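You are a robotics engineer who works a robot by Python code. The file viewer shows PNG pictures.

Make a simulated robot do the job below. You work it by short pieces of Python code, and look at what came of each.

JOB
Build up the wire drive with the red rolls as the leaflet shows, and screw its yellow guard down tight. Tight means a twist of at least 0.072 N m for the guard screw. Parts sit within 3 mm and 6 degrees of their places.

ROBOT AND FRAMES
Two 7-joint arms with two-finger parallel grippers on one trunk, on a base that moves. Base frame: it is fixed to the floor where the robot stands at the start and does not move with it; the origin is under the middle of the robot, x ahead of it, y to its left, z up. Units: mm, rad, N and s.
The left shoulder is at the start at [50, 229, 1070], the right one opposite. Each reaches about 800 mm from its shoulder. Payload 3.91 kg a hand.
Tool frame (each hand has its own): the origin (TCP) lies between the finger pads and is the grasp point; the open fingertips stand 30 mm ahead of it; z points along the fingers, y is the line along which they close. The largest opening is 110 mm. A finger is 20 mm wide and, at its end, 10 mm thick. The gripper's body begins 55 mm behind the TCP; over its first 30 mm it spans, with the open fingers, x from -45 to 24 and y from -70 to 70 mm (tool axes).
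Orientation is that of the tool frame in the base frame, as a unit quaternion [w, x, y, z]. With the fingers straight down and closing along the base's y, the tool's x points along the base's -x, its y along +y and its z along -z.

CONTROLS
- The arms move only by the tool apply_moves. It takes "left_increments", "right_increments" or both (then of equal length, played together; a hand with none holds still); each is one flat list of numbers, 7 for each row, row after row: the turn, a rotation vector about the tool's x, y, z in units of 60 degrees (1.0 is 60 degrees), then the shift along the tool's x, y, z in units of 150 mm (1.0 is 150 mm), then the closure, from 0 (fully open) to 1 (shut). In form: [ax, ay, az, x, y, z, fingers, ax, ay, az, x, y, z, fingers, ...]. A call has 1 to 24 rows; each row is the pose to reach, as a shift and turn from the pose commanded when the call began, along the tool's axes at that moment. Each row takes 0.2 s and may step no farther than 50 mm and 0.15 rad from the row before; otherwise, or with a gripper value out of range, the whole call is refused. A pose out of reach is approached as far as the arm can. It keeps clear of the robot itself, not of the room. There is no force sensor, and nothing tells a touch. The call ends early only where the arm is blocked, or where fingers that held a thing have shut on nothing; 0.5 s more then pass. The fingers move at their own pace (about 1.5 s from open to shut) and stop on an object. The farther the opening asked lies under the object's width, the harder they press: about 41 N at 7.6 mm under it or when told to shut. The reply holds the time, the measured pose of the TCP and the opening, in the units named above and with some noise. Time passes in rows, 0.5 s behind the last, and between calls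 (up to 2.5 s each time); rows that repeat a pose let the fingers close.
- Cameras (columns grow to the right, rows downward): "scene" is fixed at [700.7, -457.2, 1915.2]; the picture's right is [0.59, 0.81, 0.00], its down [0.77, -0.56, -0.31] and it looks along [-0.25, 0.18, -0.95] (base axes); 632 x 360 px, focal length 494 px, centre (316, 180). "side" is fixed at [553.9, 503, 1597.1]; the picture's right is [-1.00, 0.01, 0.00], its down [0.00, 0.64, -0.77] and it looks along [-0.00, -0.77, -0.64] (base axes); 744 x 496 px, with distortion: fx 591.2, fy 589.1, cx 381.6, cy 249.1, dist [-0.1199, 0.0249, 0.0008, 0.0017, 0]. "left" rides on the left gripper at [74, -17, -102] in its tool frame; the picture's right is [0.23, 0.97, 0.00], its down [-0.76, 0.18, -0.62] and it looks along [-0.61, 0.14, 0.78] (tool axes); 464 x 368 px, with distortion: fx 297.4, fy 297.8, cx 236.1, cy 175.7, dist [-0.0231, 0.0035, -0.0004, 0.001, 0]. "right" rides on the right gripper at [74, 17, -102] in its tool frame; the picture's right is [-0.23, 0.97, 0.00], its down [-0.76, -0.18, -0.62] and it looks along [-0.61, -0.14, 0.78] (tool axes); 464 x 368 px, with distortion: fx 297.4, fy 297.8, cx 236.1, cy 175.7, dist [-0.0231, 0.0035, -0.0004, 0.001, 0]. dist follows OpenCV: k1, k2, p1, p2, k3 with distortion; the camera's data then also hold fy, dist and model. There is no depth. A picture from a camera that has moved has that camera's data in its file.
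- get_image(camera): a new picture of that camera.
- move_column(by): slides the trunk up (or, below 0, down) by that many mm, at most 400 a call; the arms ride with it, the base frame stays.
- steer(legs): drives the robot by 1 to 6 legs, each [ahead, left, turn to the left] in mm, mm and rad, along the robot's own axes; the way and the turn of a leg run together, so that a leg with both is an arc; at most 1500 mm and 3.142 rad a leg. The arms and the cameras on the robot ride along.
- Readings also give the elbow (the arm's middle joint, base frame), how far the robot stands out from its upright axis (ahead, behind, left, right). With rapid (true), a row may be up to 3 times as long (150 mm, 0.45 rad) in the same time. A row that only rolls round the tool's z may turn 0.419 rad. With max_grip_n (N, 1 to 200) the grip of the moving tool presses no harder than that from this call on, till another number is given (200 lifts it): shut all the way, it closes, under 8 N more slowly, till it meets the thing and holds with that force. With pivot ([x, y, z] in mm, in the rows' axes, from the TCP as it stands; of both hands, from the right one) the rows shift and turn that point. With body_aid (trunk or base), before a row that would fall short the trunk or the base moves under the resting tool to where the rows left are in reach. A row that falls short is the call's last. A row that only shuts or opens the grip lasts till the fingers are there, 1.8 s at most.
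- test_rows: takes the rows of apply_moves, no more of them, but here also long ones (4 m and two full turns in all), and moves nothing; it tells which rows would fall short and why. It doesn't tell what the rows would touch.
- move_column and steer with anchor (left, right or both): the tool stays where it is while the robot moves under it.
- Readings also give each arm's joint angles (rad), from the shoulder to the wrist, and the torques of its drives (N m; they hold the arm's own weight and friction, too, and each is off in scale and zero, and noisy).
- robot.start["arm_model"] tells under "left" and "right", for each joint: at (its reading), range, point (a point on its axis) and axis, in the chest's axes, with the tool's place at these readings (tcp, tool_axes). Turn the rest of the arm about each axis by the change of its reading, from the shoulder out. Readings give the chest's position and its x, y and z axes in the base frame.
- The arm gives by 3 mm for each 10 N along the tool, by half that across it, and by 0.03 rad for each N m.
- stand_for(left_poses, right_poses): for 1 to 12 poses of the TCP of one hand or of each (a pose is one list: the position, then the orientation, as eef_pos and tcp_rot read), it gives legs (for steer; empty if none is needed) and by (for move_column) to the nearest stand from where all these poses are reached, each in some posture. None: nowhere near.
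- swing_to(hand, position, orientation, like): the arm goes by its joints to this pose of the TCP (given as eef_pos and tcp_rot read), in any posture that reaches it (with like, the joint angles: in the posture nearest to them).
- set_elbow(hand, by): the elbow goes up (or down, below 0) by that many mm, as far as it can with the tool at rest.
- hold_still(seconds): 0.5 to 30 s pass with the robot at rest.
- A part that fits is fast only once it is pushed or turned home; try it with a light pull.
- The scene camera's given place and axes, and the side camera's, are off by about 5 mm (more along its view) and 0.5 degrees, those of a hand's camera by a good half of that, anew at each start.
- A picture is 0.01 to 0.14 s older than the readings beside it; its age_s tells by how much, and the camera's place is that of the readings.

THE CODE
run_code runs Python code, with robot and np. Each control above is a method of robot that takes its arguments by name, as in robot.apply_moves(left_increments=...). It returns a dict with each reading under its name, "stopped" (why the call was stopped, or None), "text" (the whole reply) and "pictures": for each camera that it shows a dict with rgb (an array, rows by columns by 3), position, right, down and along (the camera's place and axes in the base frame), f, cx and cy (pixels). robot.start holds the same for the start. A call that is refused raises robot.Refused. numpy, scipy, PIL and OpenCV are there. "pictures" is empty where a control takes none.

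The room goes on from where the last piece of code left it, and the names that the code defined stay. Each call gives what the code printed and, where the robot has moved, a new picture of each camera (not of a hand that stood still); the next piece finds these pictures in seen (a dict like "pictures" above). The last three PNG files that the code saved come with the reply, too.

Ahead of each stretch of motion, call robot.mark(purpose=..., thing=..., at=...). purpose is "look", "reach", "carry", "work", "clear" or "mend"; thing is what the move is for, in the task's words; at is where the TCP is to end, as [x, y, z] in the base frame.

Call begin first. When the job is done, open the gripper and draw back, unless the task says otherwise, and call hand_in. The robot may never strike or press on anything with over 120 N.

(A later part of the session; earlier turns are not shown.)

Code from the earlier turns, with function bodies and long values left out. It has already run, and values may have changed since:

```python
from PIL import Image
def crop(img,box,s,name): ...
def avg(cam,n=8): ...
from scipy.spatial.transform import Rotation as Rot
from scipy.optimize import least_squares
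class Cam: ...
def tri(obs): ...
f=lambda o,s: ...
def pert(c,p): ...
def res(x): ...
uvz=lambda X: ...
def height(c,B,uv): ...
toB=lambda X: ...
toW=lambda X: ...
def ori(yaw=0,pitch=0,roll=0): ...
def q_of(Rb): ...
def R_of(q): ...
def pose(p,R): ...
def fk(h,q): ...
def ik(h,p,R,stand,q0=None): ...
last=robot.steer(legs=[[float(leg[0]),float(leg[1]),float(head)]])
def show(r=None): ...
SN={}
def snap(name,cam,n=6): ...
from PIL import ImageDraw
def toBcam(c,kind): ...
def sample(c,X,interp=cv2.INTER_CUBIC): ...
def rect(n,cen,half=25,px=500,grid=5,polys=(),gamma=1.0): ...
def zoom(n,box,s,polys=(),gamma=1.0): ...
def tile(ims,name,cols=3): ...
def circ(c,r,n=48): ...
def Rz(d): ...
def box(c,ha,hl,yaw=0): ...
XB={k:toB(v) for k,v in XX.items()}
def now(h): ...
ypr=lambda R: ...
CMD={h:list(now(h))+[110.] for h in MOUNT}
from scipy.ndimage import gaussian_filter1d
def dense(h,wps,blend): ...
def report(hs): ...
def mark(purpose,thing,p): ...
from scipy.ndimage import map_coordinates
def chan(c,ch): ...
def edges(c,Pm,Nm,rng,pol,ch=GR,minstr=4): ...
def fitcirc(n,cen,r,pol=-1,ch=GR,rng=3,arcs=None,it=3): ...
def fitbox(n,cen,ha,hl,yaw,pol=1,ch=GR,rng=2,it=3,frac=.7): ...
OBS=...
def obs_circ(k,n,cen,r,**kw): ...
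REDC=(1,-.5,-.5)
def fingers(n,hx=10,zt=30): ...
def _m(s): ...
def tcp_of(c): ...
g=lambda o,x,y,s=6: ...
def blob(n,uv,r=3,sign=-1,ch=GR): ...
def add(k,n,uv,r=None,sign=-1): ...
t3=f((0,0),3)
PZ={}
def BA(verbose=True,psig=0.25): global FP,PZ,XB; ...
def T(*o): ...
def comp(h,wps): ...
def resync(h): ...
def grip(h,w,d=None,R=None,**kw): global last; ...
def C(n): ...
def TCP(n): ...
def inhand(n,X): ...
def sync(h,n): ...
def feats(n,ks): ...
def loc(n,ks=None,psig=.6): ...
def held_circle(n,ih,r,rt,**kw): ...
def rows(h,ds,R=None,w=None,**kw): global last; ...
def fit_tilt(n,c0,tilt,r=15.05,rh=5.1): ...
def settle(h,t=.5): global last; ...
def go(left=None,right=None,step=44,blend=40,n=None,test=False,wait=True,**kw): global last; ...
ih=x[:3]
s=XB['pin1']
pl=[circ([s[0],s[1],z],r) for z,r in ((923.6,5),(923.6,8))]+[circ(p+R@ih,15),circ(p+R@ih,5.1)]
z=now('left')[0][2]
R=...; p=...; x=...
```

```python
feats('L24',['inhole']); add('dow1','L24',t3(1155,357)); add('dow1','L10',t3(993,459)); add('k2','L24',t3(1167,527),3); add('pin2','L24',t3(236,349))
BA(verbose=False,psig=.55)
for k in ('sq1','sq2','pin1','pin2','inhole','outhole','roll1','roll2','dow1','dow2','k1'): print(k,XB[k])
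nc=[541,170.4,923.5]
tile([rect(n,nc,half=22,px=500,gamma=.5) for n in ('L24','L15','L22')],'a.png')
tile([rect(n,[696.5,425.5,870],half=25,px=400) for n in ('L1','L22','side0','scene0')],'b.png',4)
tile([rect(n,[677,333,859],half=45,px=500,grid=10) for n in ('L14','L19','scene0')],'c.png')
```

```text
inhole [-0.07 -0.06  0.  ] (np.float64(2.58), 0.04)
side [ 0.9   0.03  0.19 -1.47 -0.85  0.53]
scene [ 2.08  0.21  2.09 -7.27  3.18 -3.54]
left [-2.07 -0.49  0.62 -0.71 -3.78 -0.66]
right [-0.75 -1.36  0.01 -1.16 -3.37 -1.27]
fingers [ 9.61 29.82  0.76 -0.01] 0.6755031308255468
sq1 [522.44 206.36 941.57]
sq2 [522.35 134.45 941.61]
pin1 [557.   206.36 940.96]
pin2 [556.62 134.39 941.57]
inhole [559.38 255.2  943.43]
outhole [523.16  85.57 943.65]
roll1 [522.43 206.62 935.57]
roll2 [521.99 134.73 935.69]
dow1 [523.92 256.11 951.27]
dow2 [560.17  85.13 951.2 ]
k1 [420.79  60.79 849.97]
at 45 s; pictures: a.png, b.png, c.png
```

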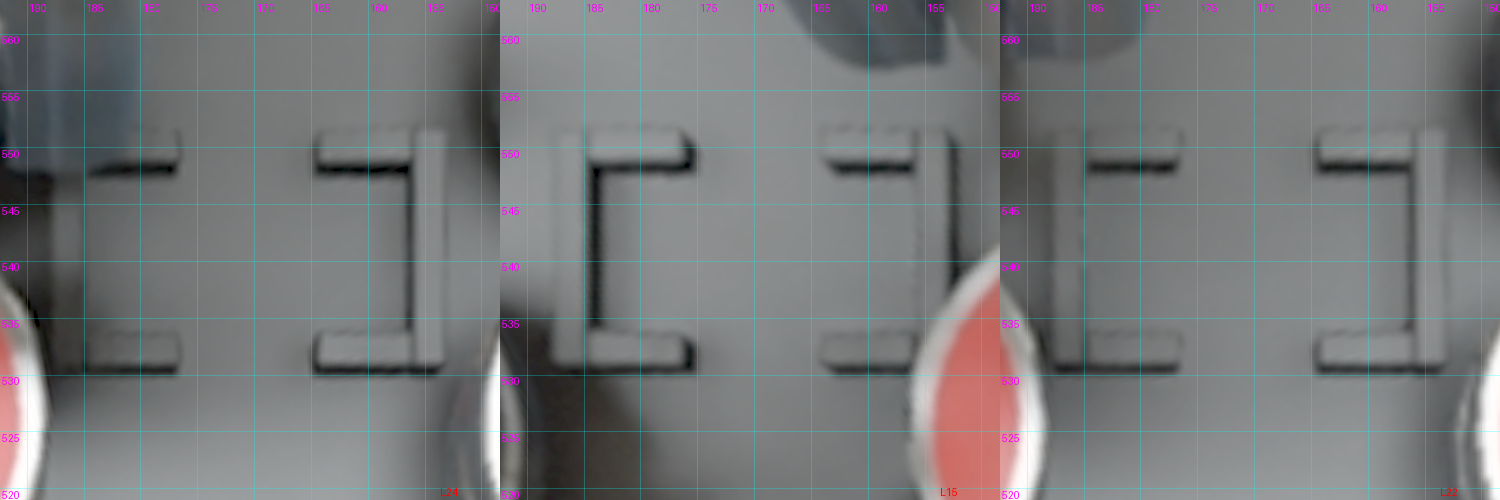

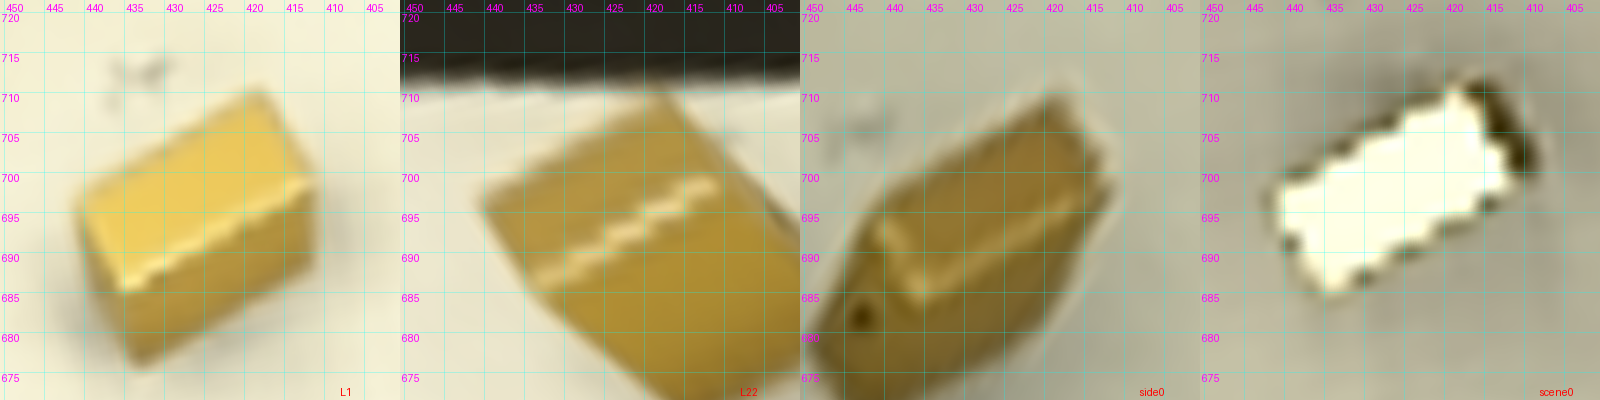

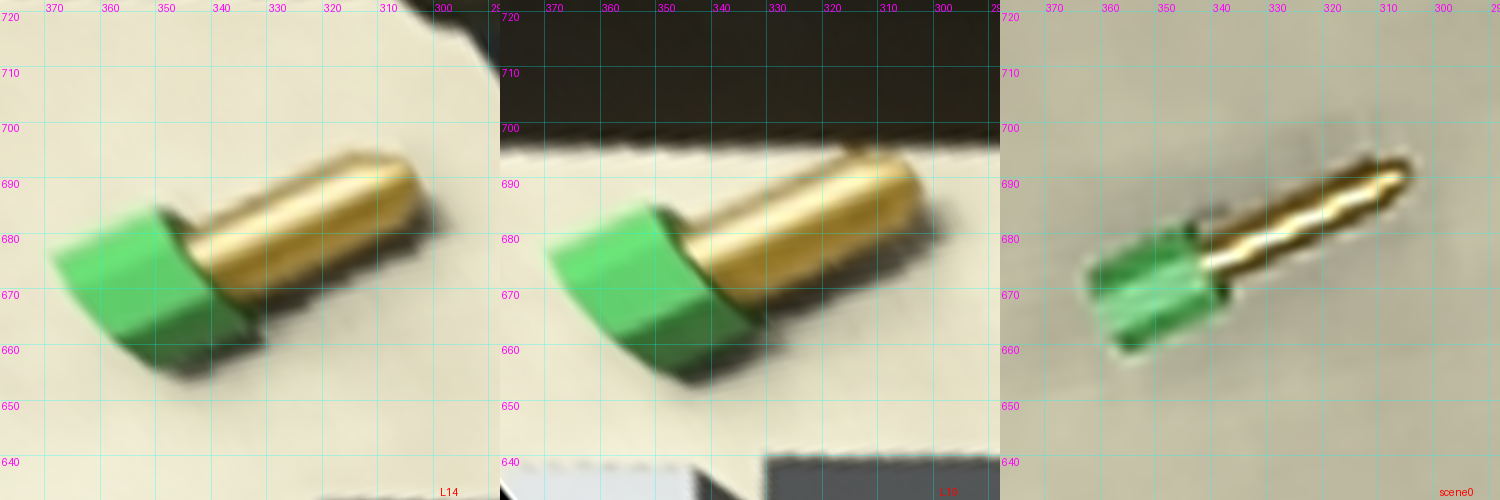

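```python
mark('clear','pressure roll',[557,206,995])
grip('left',38,d=[0,0,1.8])
p=CMD['left'][0]; g0=np.array([697.7,426.7,885.])
mark('reach','brass wire guide',g0)
w=[([p[0],p[1],1000],None,38),([620,305,995],ori(50),34),(g0+[0,0,45],ori(120),28),(g0,None,28)]
go(w,blend=22,test=True); go(w,blend=22)
snap('L25','left'); 
tile([zoom('L25',(160,60,320,210),5,gamma=.8),rect('L25',[697.7,426.7,870],half=25,px=750)],'a.png')
```

```text
left cmd [556.97 206.37 955.12] read [557.45 206.92 953.8 ] cam [557.4  206.91 954.99] ypr [ 0.11  0.08 -0.04] w 38.0 t 45.3
   q [ 1.81  0.27 -1.64  1.56 -1.34  1.57 -1.87] tq [12.99  0.31  6.89 -1.15  0.13 -0.33 -0.02]
20 every row is in reach
left cmd [697.7 426.7 885. ] read [697.46 426.41 883.4 ] cam [696.89 427.69 884.13] ypr [119.66   0.18   0.02] w 28.8 t 50.2
   q [ 1.72  0.52 -1.86  1.09 -1.35  1.45 -0.52] tq [17.29 -0.02  6.82 -1.68  0.06 -0.13 -0.06]
at 50 s; pictures: scene, left, side, a.png
```

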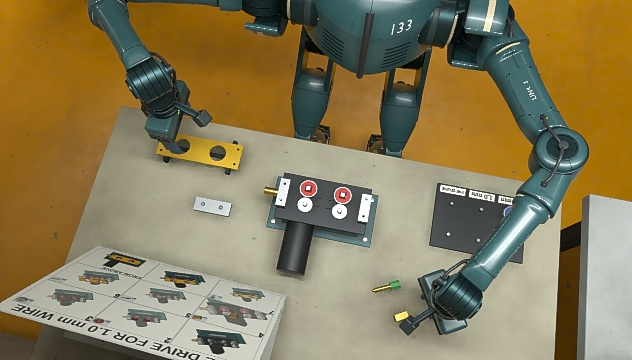

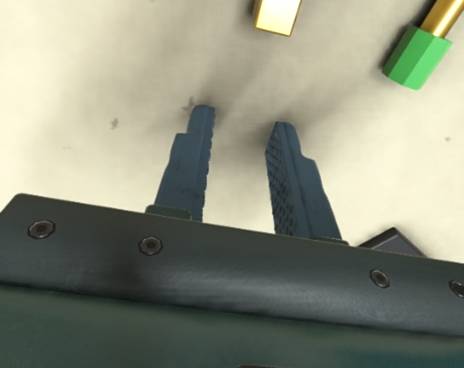

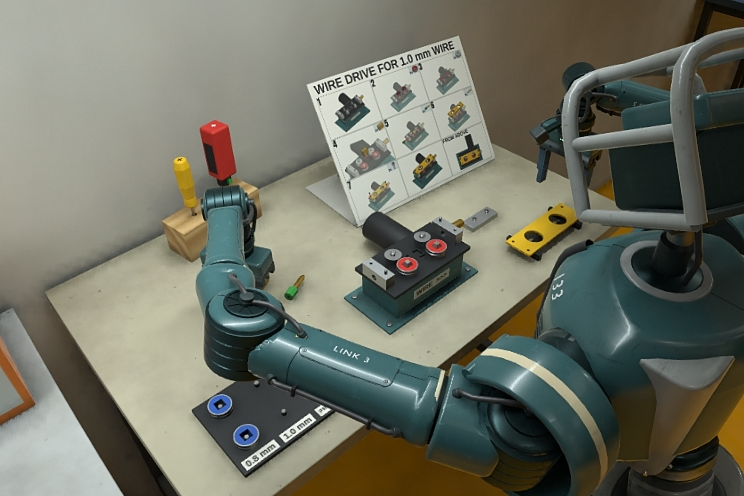

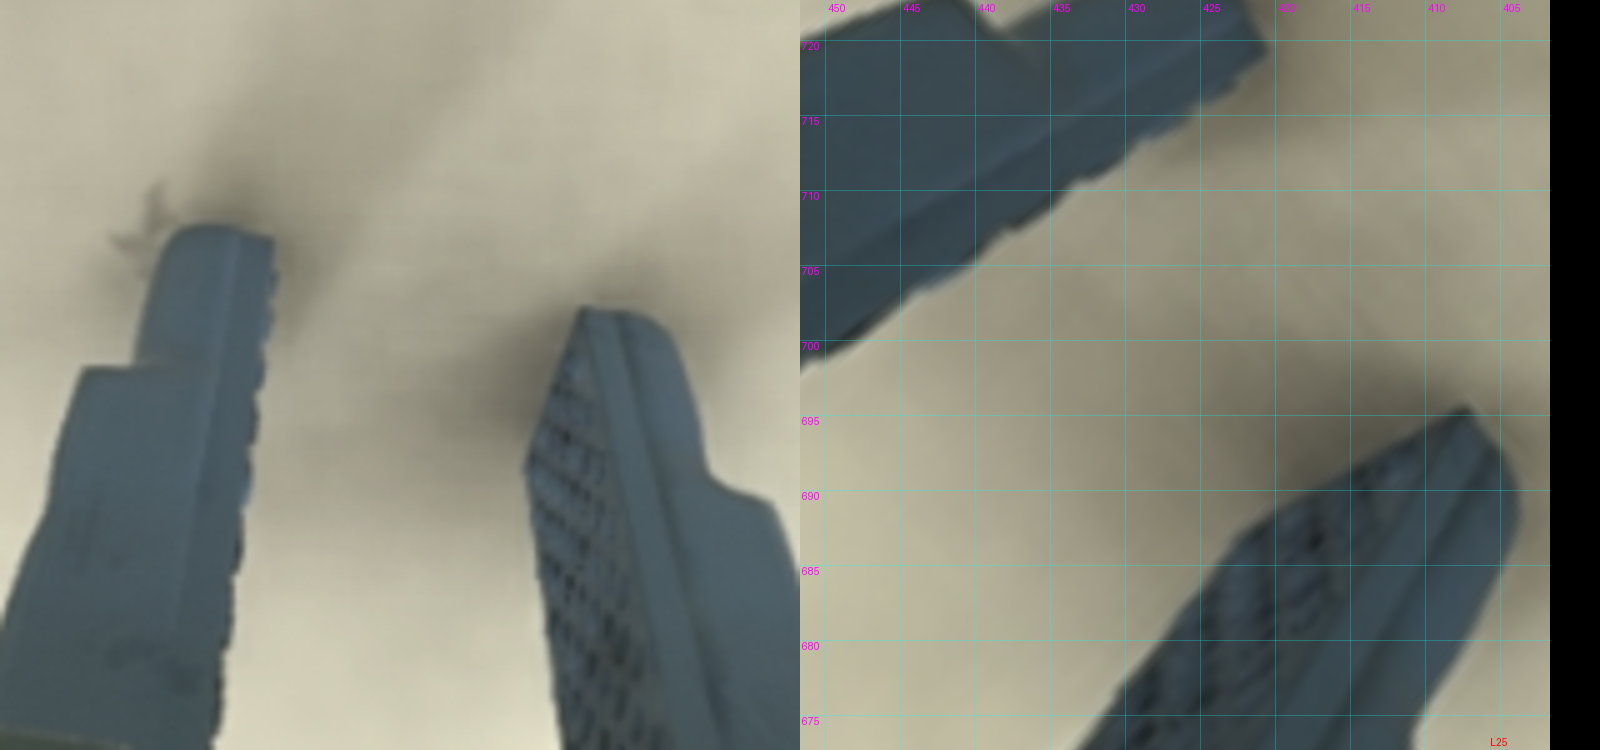

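```python
snap('scene1','scene'); snap('L26','left')
tile([rect(n,[722,377,870],half=30,px=500) for n in ('L25','L26','scene1')],'a.png')
tile([rect(n,[677,333,858],half=45,px=500,grid=10) for n in ('L26','scene0','scene1')],'b.png')
d=np.abs(SN['scene1'].rgb.astype(int)-SN['scene0'].rgb).sum(2); Image.fromarray(np.clip(d*2,0,255).astype(np.uint8)).resize((1264,720)).save('c.png')
```

```text
at 50 s; pictures: a.png, b.png, c.png
```

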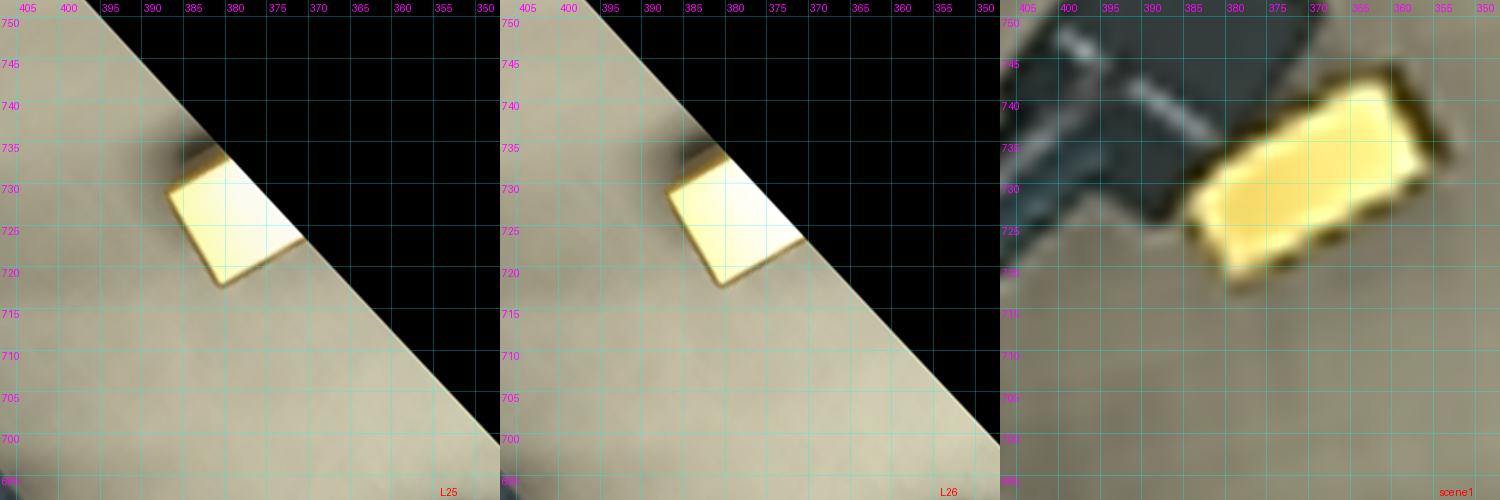

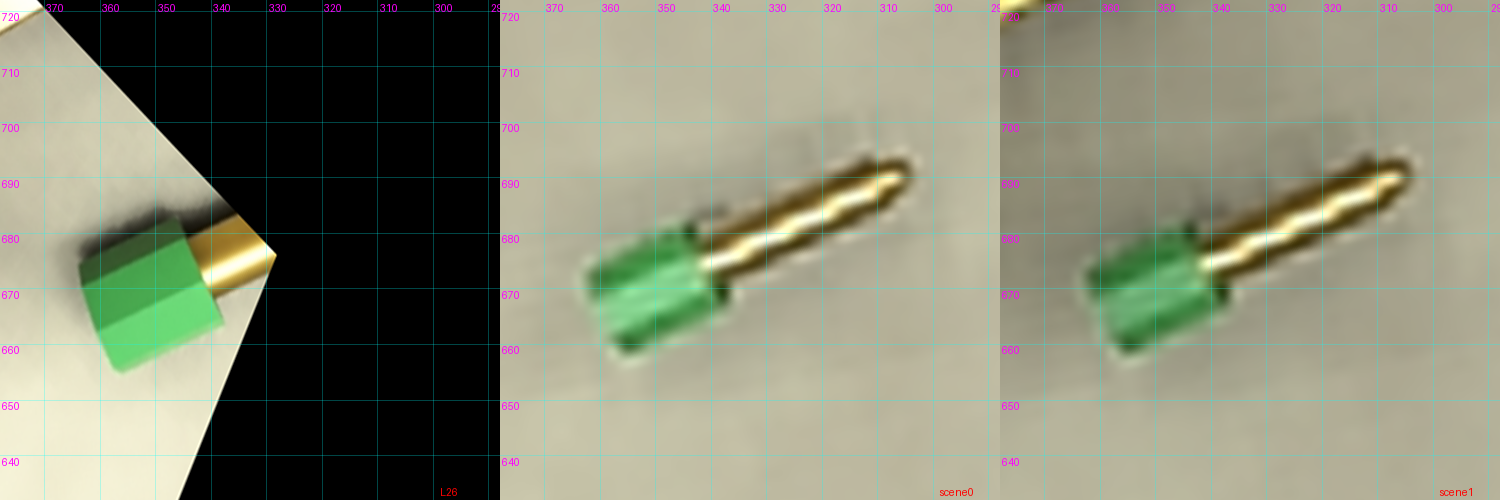

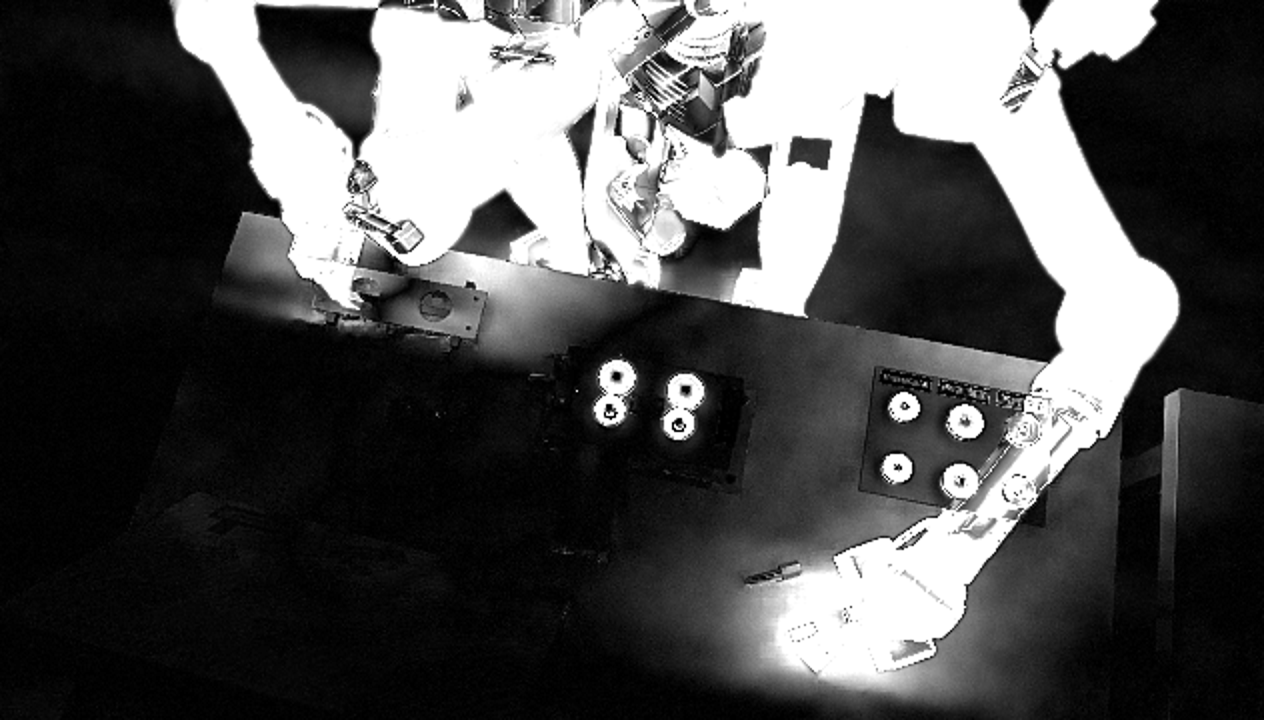

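```python
g0=np.array([730.8,370.7,885.])
mark('reach','brass wire guide',g0)
w=[(g0,None,28)]
go(w,step=30,test=True); go(w,step=30)
snap('L27','left'); 
tile([zoom('L27',(160,60,320,210),5,gamma=.8),rect('L27',[730.3,371.3,870],half=25,px=750)],'a.png')
```

```text
4 every row is in reach
left cmd [730.8 370.7 885. ] read [731.51 370.49 883.7 ] cam [730.48 372.5  884.62] ypr [119.58   0.11  -0.07] w 28.8 t 52.0
   q [ 1.68  0.28 -1.83  0.79 -1.33  1.48 -0.57] tq [18.11 -0.23  5.39 -1.48  0.06 -0.14 -0.06]
at 52 s; pictures: scene, left, side, a.png
```

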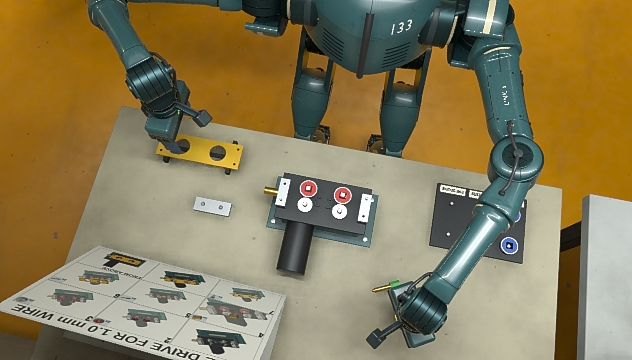

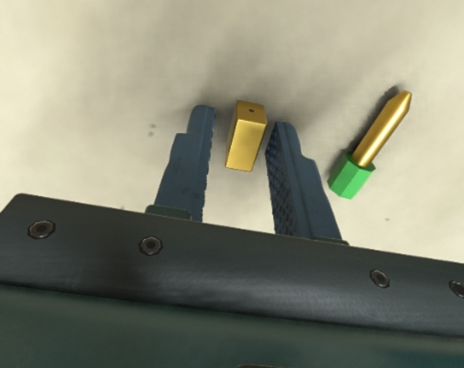

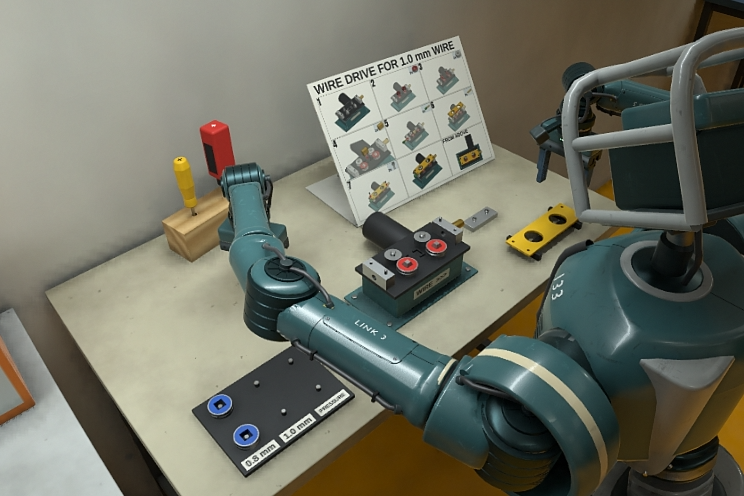

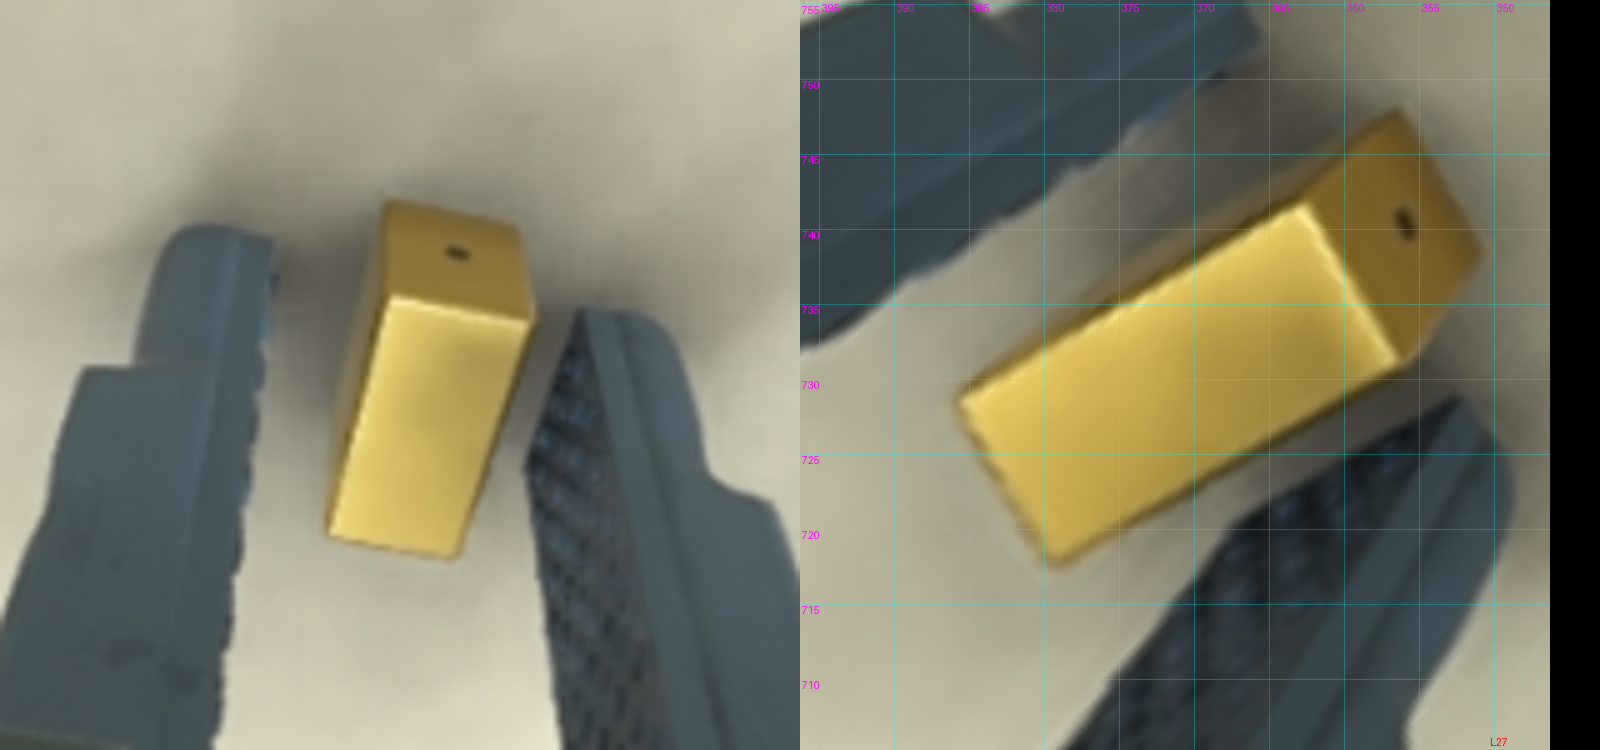

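```python
from scipy.spatial import ConvexHull
def hull2(c,Xw):
    uv=c.proj(Xw); h=ConvexHull(uv); return uv[h.vertices],h.equations
def hull_edges(c,Xw,g,rng,pol=-1,sp=1.5,minstr=2):
    Vv,_=hull2(c,Xw); Vv=np.vstack([Vv,Vv[:1]]); seg=np.diff(Vv,axis=0); L=np.r_[0,np.cumsum(np.linalg.norm(seg,axis=1))]; s=np.arange(sp/2,L[-1],sp)
    i=np.searchsorted(L,s)-1; tn=seg[i]/np.linalg.norm(seg[i],axis=1)[:,None]; Pp=Vv[i]+tn*(s-L[i])[:,None]; N=np.stack([tn[:,1],-tn[:,0]],1)
    t=np.linspace(-rng,rng,41); uv=Pp[:,None]+N[:,None]*t[None,:,None]-.5
    v=map_coordinates(g,[uv[...,1],uv[...,0]],order=3,mode='nearest'); d=np.gradient(gaussian_filter1d(v,1,axis=1),t,axis=1); d=np.abs(d) if pol==0 else d*pol
    k=np.argmax(d[:,1:-1],1)+1; j=np.arange(len(k)); a,b,e=d[j,k-1],d[j,k],d[j,k+1]; off=t[k]+(t[1]-t[0])*np.clip(.5*(a-e)/(a-2*b+e-1e-9),-1,1)
    ok=(b>minstr)&(k>1)&(k<39)&(Pp.min(1)>2)&(Pp[:,0]<g.shape[1]-2)
    return (Pp+N*off[:,None])[ok]
def hull_dist(c,Xw,Q):
    _,E=hull2(c,Xw); return (Q@E[:,:2].T+E[:,2]).max(1)
def sat(c,ch=(1,0,-1)):
    a=c.rgb.astype(float); return 255*(a@np.array(ch,float))/(a.sum(2)+40)
def rbox(hx,hy,hz,r=.8):
    u=np.array([[np.cos(a)*np.cos(b),np.sin(a)*np.cos(b),np.sin(b)] for a in np.radians([0,45,90]) for b in np.radians([0,45])]+[[0,0,1]])
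    q=u*r+[hx-r,hy-r,hz-r]; return np.concatenate([q*[i,j,k] for i in(1,-1) for j in(1,-1) for k in(1,-1)])
def silfit(ns,model,x0,sg,gf=sat,rngs=(5,3,2),pol=-1,minstr=2):
    x0=np.array(x0,float); x=x0.copy(); sg=np.array(sg,float); cs=[C(n) for n in ns]; gs=[gf(c) for c in cs]
    for rng in rngs:
        Qs=[hull_edges(c,model(x,n),g,rng,pol,minstr=minstr) for c,g,n in zip(cs,gs,ns)]
        so=least_squares(lambda x:np.concatenate([(x-x0)/sg]+[hull_dist(c,model(x,n),Q)/.5 for c,Q,n in zip(cs,Qs,ns)]),x,loss='cauchy',f_scale=1.5); x=so.x
    print('fit',x,'med px %.2f'%(np.median(np.abs(so.fun[len(x):]))*.5),[len(q) for q in Qs]); return x
def outline(n,Xw):
    uv=C(n).proj(Xw); v=ConvexHull(uv).vertices; return Xw[np.r_[v,v[0]]]
def brass_tab(x,n): return rbox(x[3],x[4],x[5])@Rz(x[2]).T+[x[0],x[1],850+x[5]]
xb=silfit(['L27'],brass_tab,[730,370.8,120,14,7,10],[3,3,3,1,1,1])
silfit(['L1','L22'],brass_tab,[697.7,426.7,120,14,7,10],[3,3,3,1,1,1],rngs=(3,2))
grip('left',5,d=[-.6,-1.6,0])
snap('L28','left')
def brass_hand(x,n):
    p,R=TCP(n); return (rbox(14,7,10)@Rot.from_rotvec(np.radians(x[3:6])).as_matrix().T+x[:3])@R.T+p
xh=silfit(['L28'],brass_hand,[0,0,24.4,0,0,0],[2,1,1,.5,1,.5])
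if 11<last['left_width']<16:
    p=CMD['left'][0]; tg=np.array([541.3,170.0,963.])
    mark('carry','brass wire guide',tg)
    go([(p+[0,0,45],None,None),([640,295,995],ori(105),None),(tg+[0,0,35],ori(90.3),None),(tg,None,None)],blend=25)
    snap('L29','left'); zoom('L29',(60,0,420,260),4,[outline('L29',brass_hand(xh,'L29'))],gamma=.7).save('a.png')
```

```text
fit [728.91 370.9  120.02  13.7    6.06  10.21] med px 0.23 [122]
fit [698.17 426.49 120.38  13.55   6.48   9.78] med px 0.15 [51, 62]
left cmd [730.2 369.1 885. ] read [729.94 370.72 884.5 ] cam [731.24 371.2  885.04] ypr [119.68   0.1    0.05] w 13.0 t 52.8
   q [ 1.68  0.28 -1.83  0.8  -1.33  1.48 -0.57] tq [17.96 -0.84  5.61 -2.04  0.08 -0.15 -0.07]
fit [-1.15  0.72 26.08 -1.92 -0.24 -0.16] med px 0.27 [104]
left cmd [541.3 170.  963. ] read [541.05 172.07 962.1 ] cam [540.45 171.01 962.55] ypr [90.2  -0.11 -0.03] w 12.9 t 55.9
   q [ 1.89  0.17 -1.7   1.54 -1.25  1.51 -0.24] tq [14.62  1.17  7.79 -2.25  0.05 -0.12 -0.06]
at 56 s; pictures: scene, left, side, a.png
```

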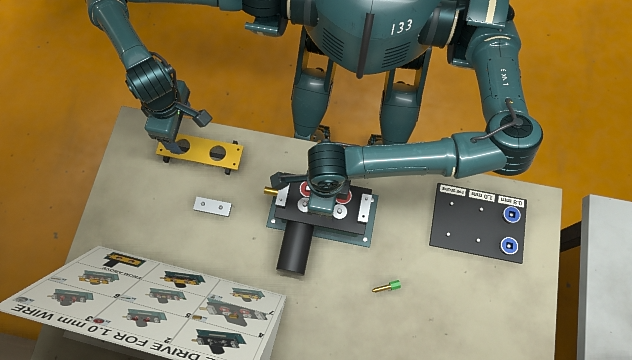

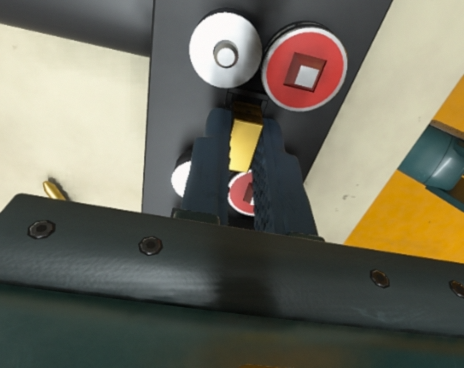

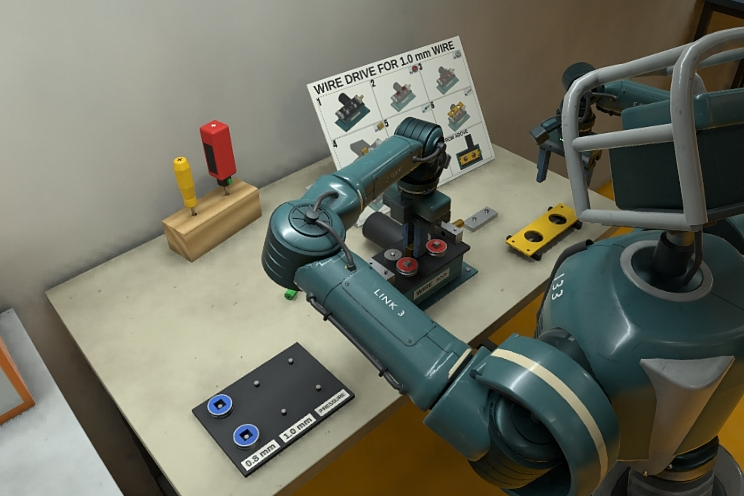

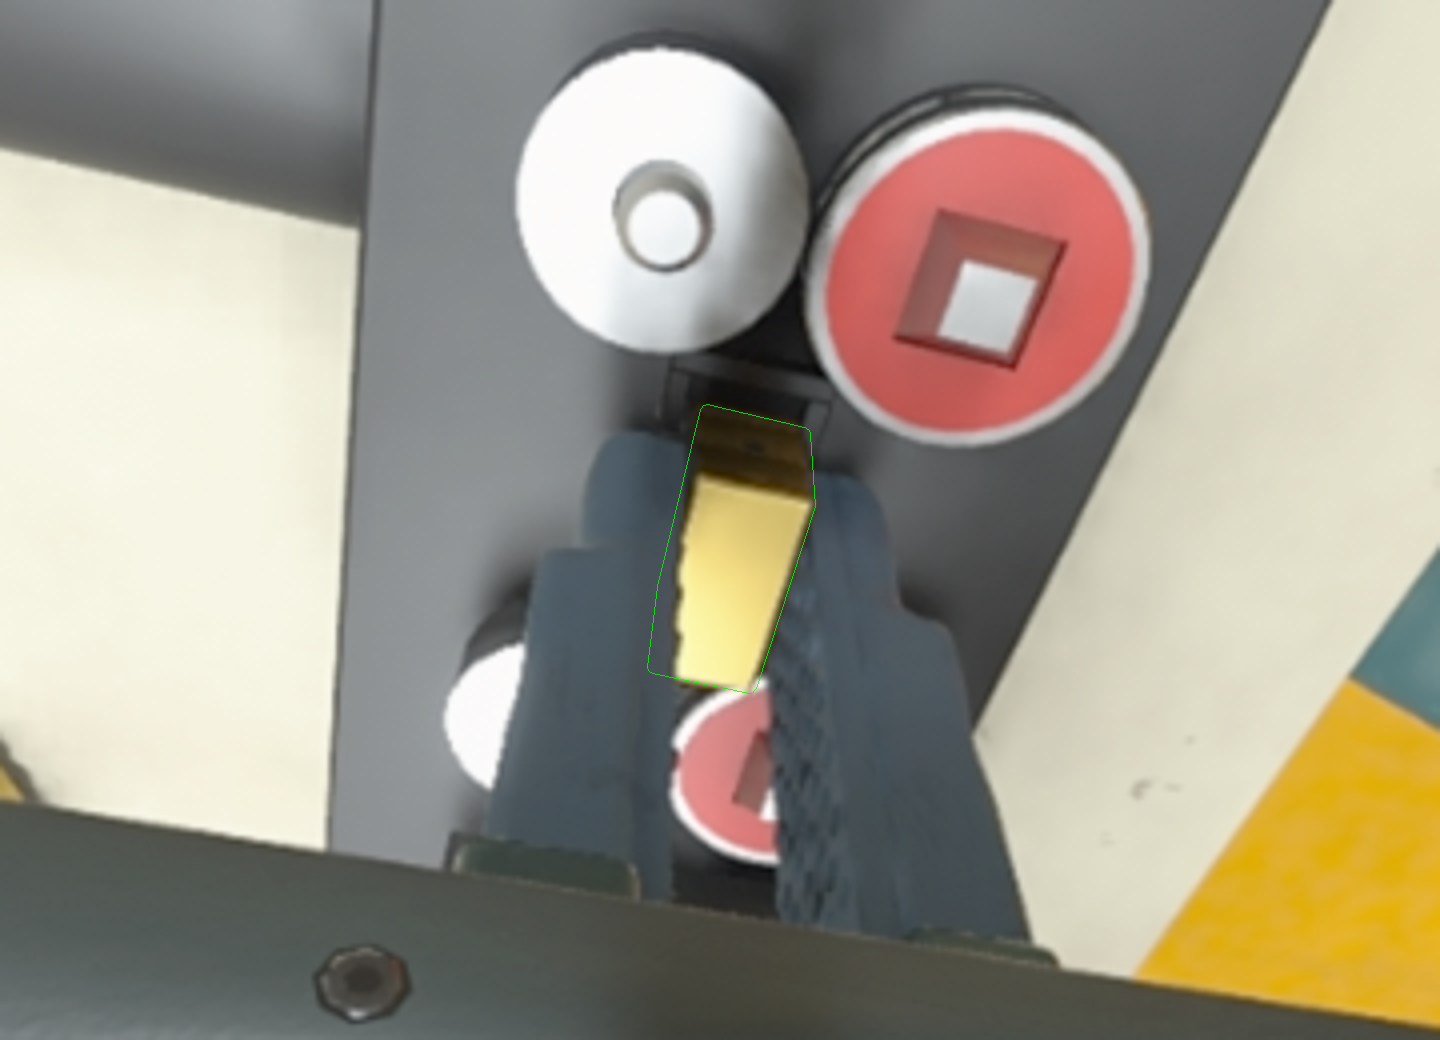

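```python
obs_circ('roll2','L29',XB['roll2'],16.3,ch=REDC)
for n in ('L22','L24','L29'): obs_circ('prs2',n,[556.9,134.4,935.6],15,rng=1.5)
XB['prs2']=np.array([556.95,134.4,935.55])
p,R=loc('L29',['sq2','pin2'])
print(fitcirc('L29',[557,206.35,935.6],15,arcs=[(-40,60)],rng=1.5),fitcirc('L29',[522.4,206.6,935.6],16.3,arcs=[(-70,80)],ch=REDC,rng=1.5))
nest=[box([541.3,170.45,922.8],7.6,14.5),box([541.3,170.45,922.8],10.1,17.1)]
tile([rect('L29',[541,168,p[2]-14.7],half=22,px=550,gamma=.6),rect('L29',[541,168,p[2]-34.7],half=22,px=550,gamma=.4),rect('L29',[541,168,922.8],half=22,px=550,gamma=.4,polys=nest)],'a.png')
tile([rect(n,[541,170,922.8],half=22,px=550,gamma=.5,polys=nest) for n in ('L24','L15','L6')],'b.png')
```

```text
roll2 L29 [521.21 134.87 935.69] 16.46 0.03
prs2 L22 [556.92 134.51 935.6 ] 15.11 0.04
prs2 L24 [556.84 134.64 935.6 ] 15.06 0.04
prs2 L29 [556.17 134.63 935.6 ] 15.13 0.03
   sq2 [-0.85  0.07  0.  ] (array([ 3.98,  4.01, -0.39]), 0.03)
   pin2 [-0.73  0.1   0.  ] (np.float64(3.58), 0.02)
L29 tcp [541.21 170.93 962.36] [90.16 -0.13 -0.07] res 0.2550889318573013
(array([557.03, 206.59, 935.6 ]), np.float64(15.28), 0.08) (array([522.65, 206.93, 935.6 ]), np.float64(16.3), 0.08)
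at 56 s; pictures: a.png, b.png
```

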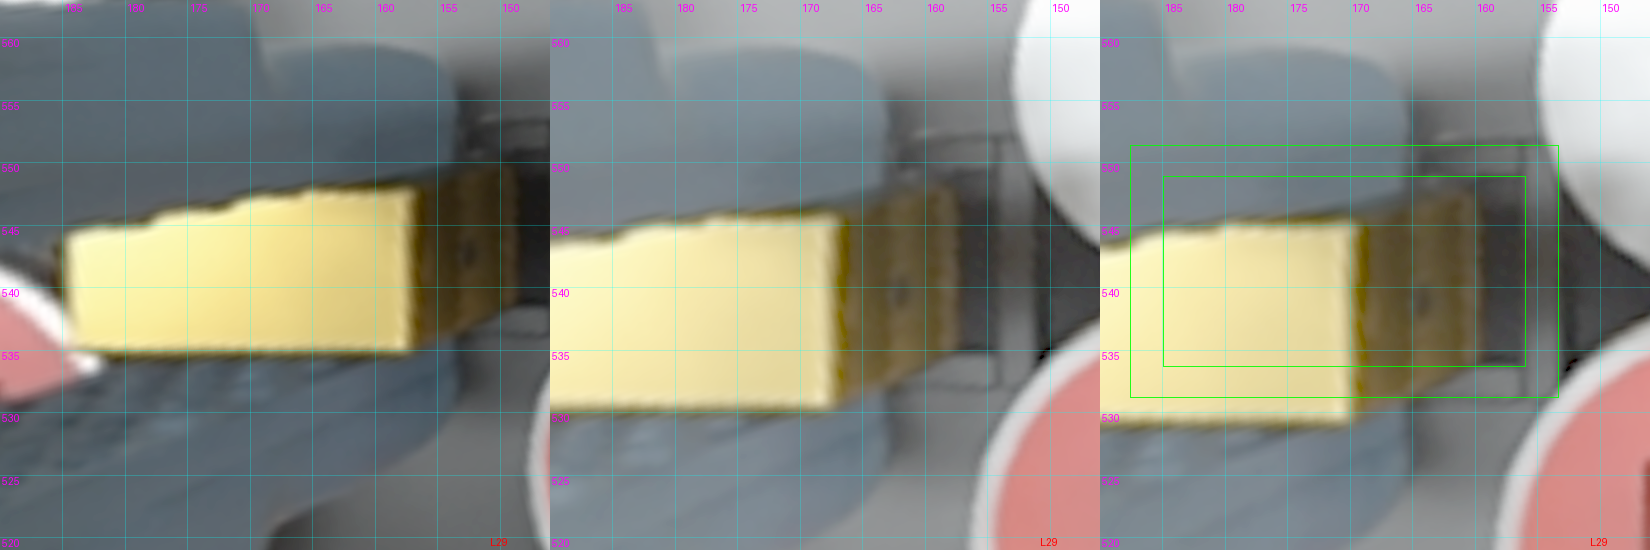

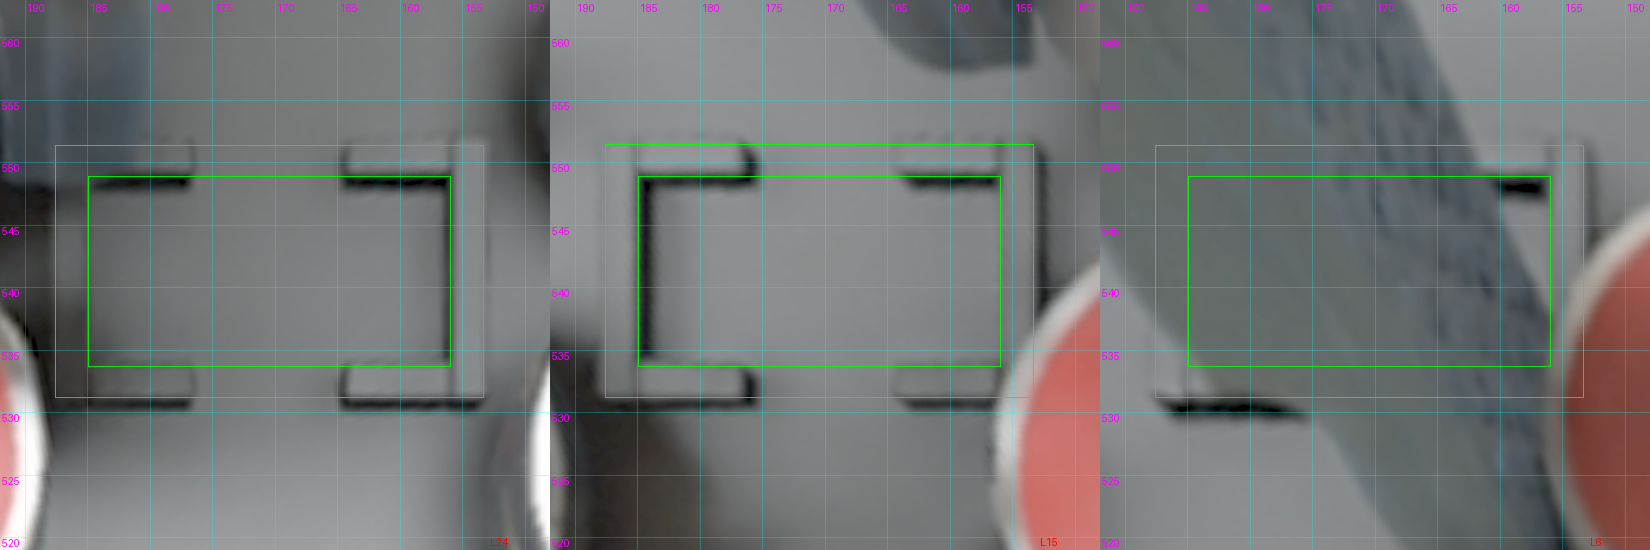

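```python
sync('left','L29')
mark('carry','brass wire guide',[541.3,170.3,954])
rows('left',[[.1,-.6,z] for z in (-1,-3,-6,-9.3)])
snap('L30','left'); obs_circ('roll2','L30',XB['roll2'],16.3,ch=REDC); obs_circ('prs2','L30',XB['prs2'],15,rng=1.8)
p,R=loc('L30',['sq2','pin2'])
tile([zoom('L30',(180,50,320,200),5,gamma=.5),rect('L30',[541,168,922.8],half=22,px=550,gamma=.4,polys=nest)],'a.png')
```

```text
left cmd [541.31 170.33 953.06] read [541.28 171.44 954.  ] cam [541.3  171.07 954.55] ypr [90.28 -0.08 -0.17] w 12.9 t 57.1
   q [ 1.88  0.17 -1.71  1.54 -1.27  1.49 -0.24] tq [12.22  0.26  6.08 -1.84  0.06 -0.19 -0.03]
roll2 L30 [522.   135.82 935.69] 16.41 0.02
prs2 L30 [556.82 135.63 935.55] 15.06 0.03
   sq2 [-0.05  0.99  0.  ] (array([ 3.97,  3.95, -0.17]), 0.03)
   pin2 [-0.08  1.11  0.  ] (np.float64(3.55), 0.02)
L30 tcp [541.41 169.96 954.57] [90.24 -0.15 -0.15] res 0.31976446516442536
at 57 s; pictures: scene, left, side, a.png
```

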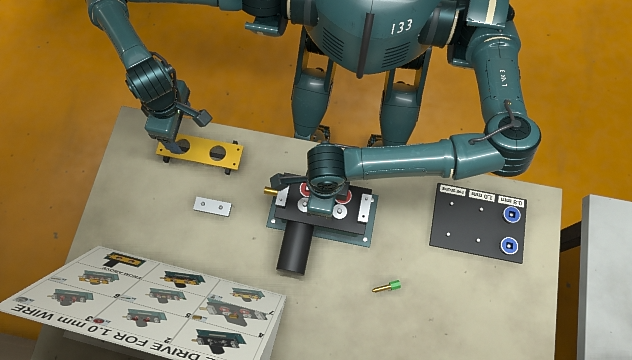

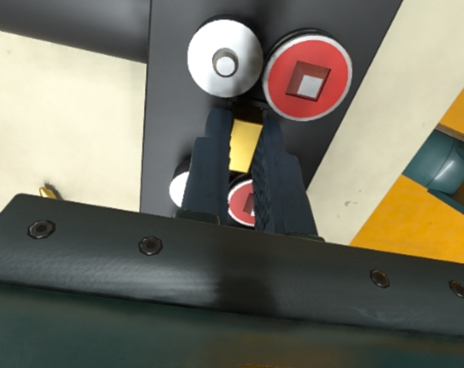

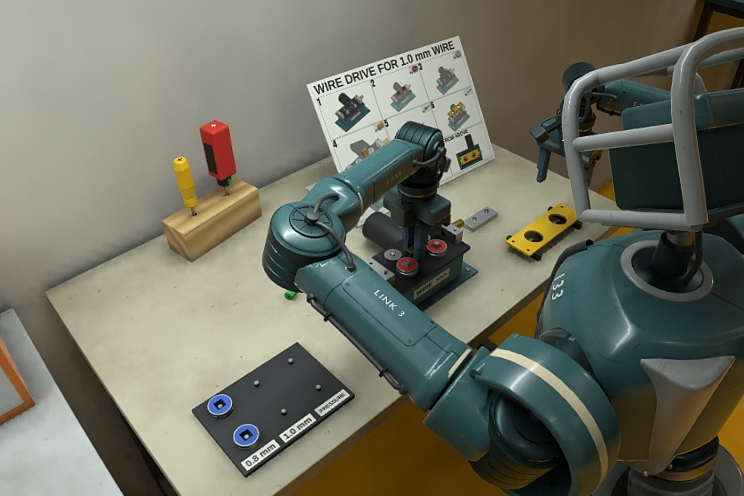

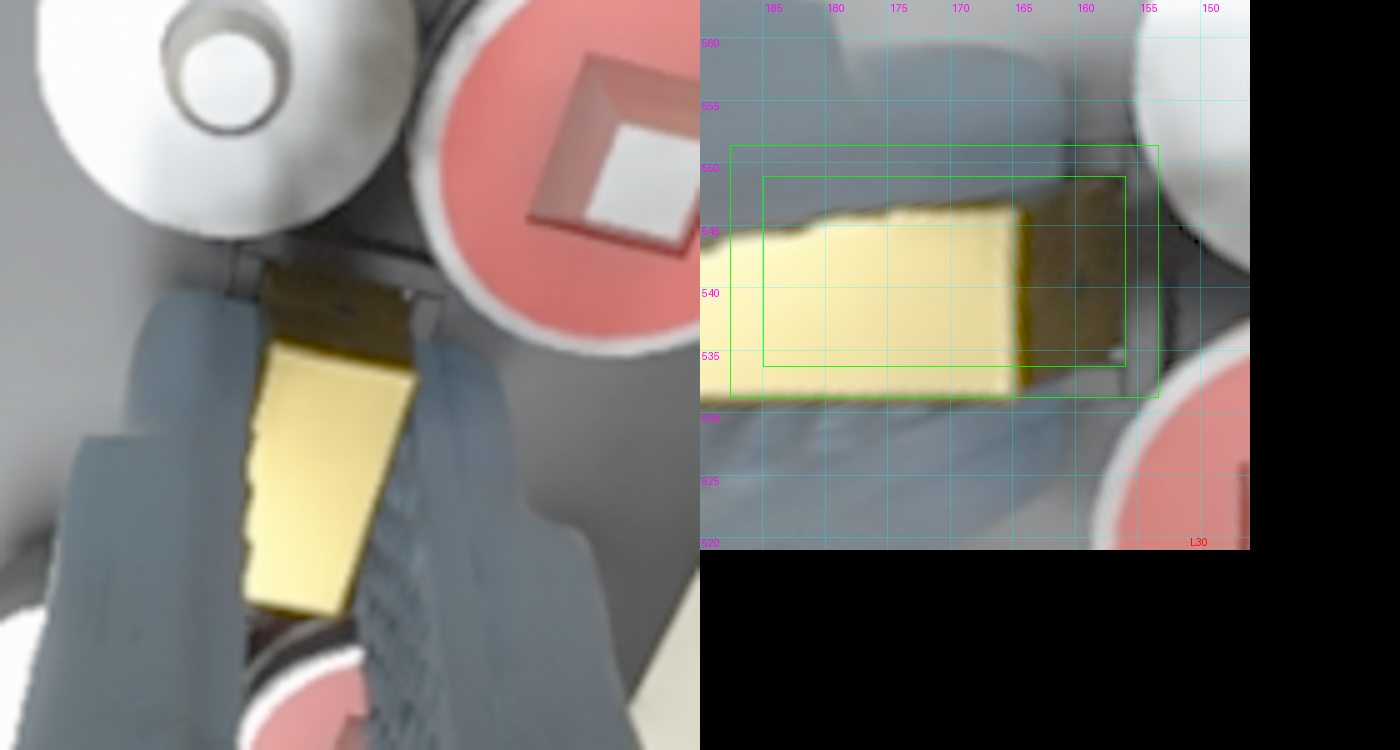

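```python
def hexv(af,L):
    a=np.radians(np.arange(6)*60); r=af/np.sqrt(3); return np.concatenate([np.stack([np.full(6,x),r*np.cos(a),r*np.sin(a)],1) for x in(-L/2,L/2)])
def tubev(x0,r,x1,x2,r2):
    a=np.radians(np.arange(24)*15); return np.concatenate([np.stack([np.full(24,x),q*np.cos(a),q*np.sin(a)],1) for x,q in((x0,r),(x1,r),(x2,r2))])
grn=lambda c:sat(c,(-.7,1,-.3))
def Rg(yaw,pit,rol=0): return Rot.from_euler('ZYX',[yaw,pit,rol],degrees=True).as_matrix()
def head_tab(x,n): return hexv(x[5],x[6])@Rg(x[3],x[4],x[7]).T+x[:3]
xg=silfit(['L27','L28','L25','L14','L19','L1','scene0'],head_tab,[670,351,858,-66,0,16,20,0],[3,3,1,3,2,2,2,3],gf=grn,rngs=(4,2.5,2))
def tube_tab(x,n): return tubev(10,x[5],x[6],x[7],x[8])@Rg(x[3],x[4]).T+x[:3]
xt=silfit(['L27','L28','L14','L19','scene0'],tube_tab,[*xg[:5],5,43,50,2],[.3,.3,.3,2,2,1,3,3,1],gf=lambda c:sat(c,(1.3,-.6,-.7)),rngs=(3,2,2))
def gl(n): return [outline(n,head_tab(xg,n)),outline(n,tube_tab(xt,n))]
tile([zoom('L28',(315,80,425,210),6,gl('L28')),zoom('L14',(350,195,430,245),10,gl('L14'))],'a.png')
def recty(n,cen,half=20,px=500,gamma=1.):
    "view of the plane l=const; right=ahead, up=z"
    c=C(n); t=(np.arange(px)+.5)/px*2*half-half
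    X=np.stack(np.broadcast_arrays(cen[0]+t[None,:],cen[1],cen[2]-t[:,None]),-1); a=(255*(sample(c,X)/255.)**gamma).astype(np.uint8)
    im=Image.fromarray(a); d=ImageDraw.Draw(im,'RGBA'); s=px/2/half
    for g_ in np.arange(np.ceil((cen[0]-half)/5)*5,cen[0]+half,5): x=(g_-cen[0]+half)*s; d.line([x,0,x,px],fill=(0,255,255,70)); d.text((x+2,2),'%g'%g_,fill=(255,0,255,255))
    for g_ in np.arange(np.ceil((cen[2]-half)/5)*5,cen[2]+half,5): y=(cen[2]-g_+half)*s; d.line([0,y,px,y],fill=(0,255,255,70)); d.text((2,y),'%g'%g_,fill=(255,0,255,255))
    d.text((px-60,px-14),n,fill=(255,0,0,255)); return im
tile([recty(n,[541,245.5,932],px=400,gamma=.6) for n in('L5','L7','L14')]+[recty('side0',[541,265,932],px=400)],'b.png',4)
tile([rect(n,[541,255,943.6],half=35,px=500) for n in('L24','L22','L10')],'c.png')
```

```text
fit [669.44 350.97 857.73 -63.83  -0.52  15.64  19.44 -24.15] med px 0.51 [86, 83, 133, 50, 51, 45, 24]
fit [669.94 350.72 857.49 -65.04   0.19   5.47  42.23  49.75   1.91] med px 0.58 [136, 134, 62, 64, 31]
at 57 s; pictures: a.png, b.png, c.png
```

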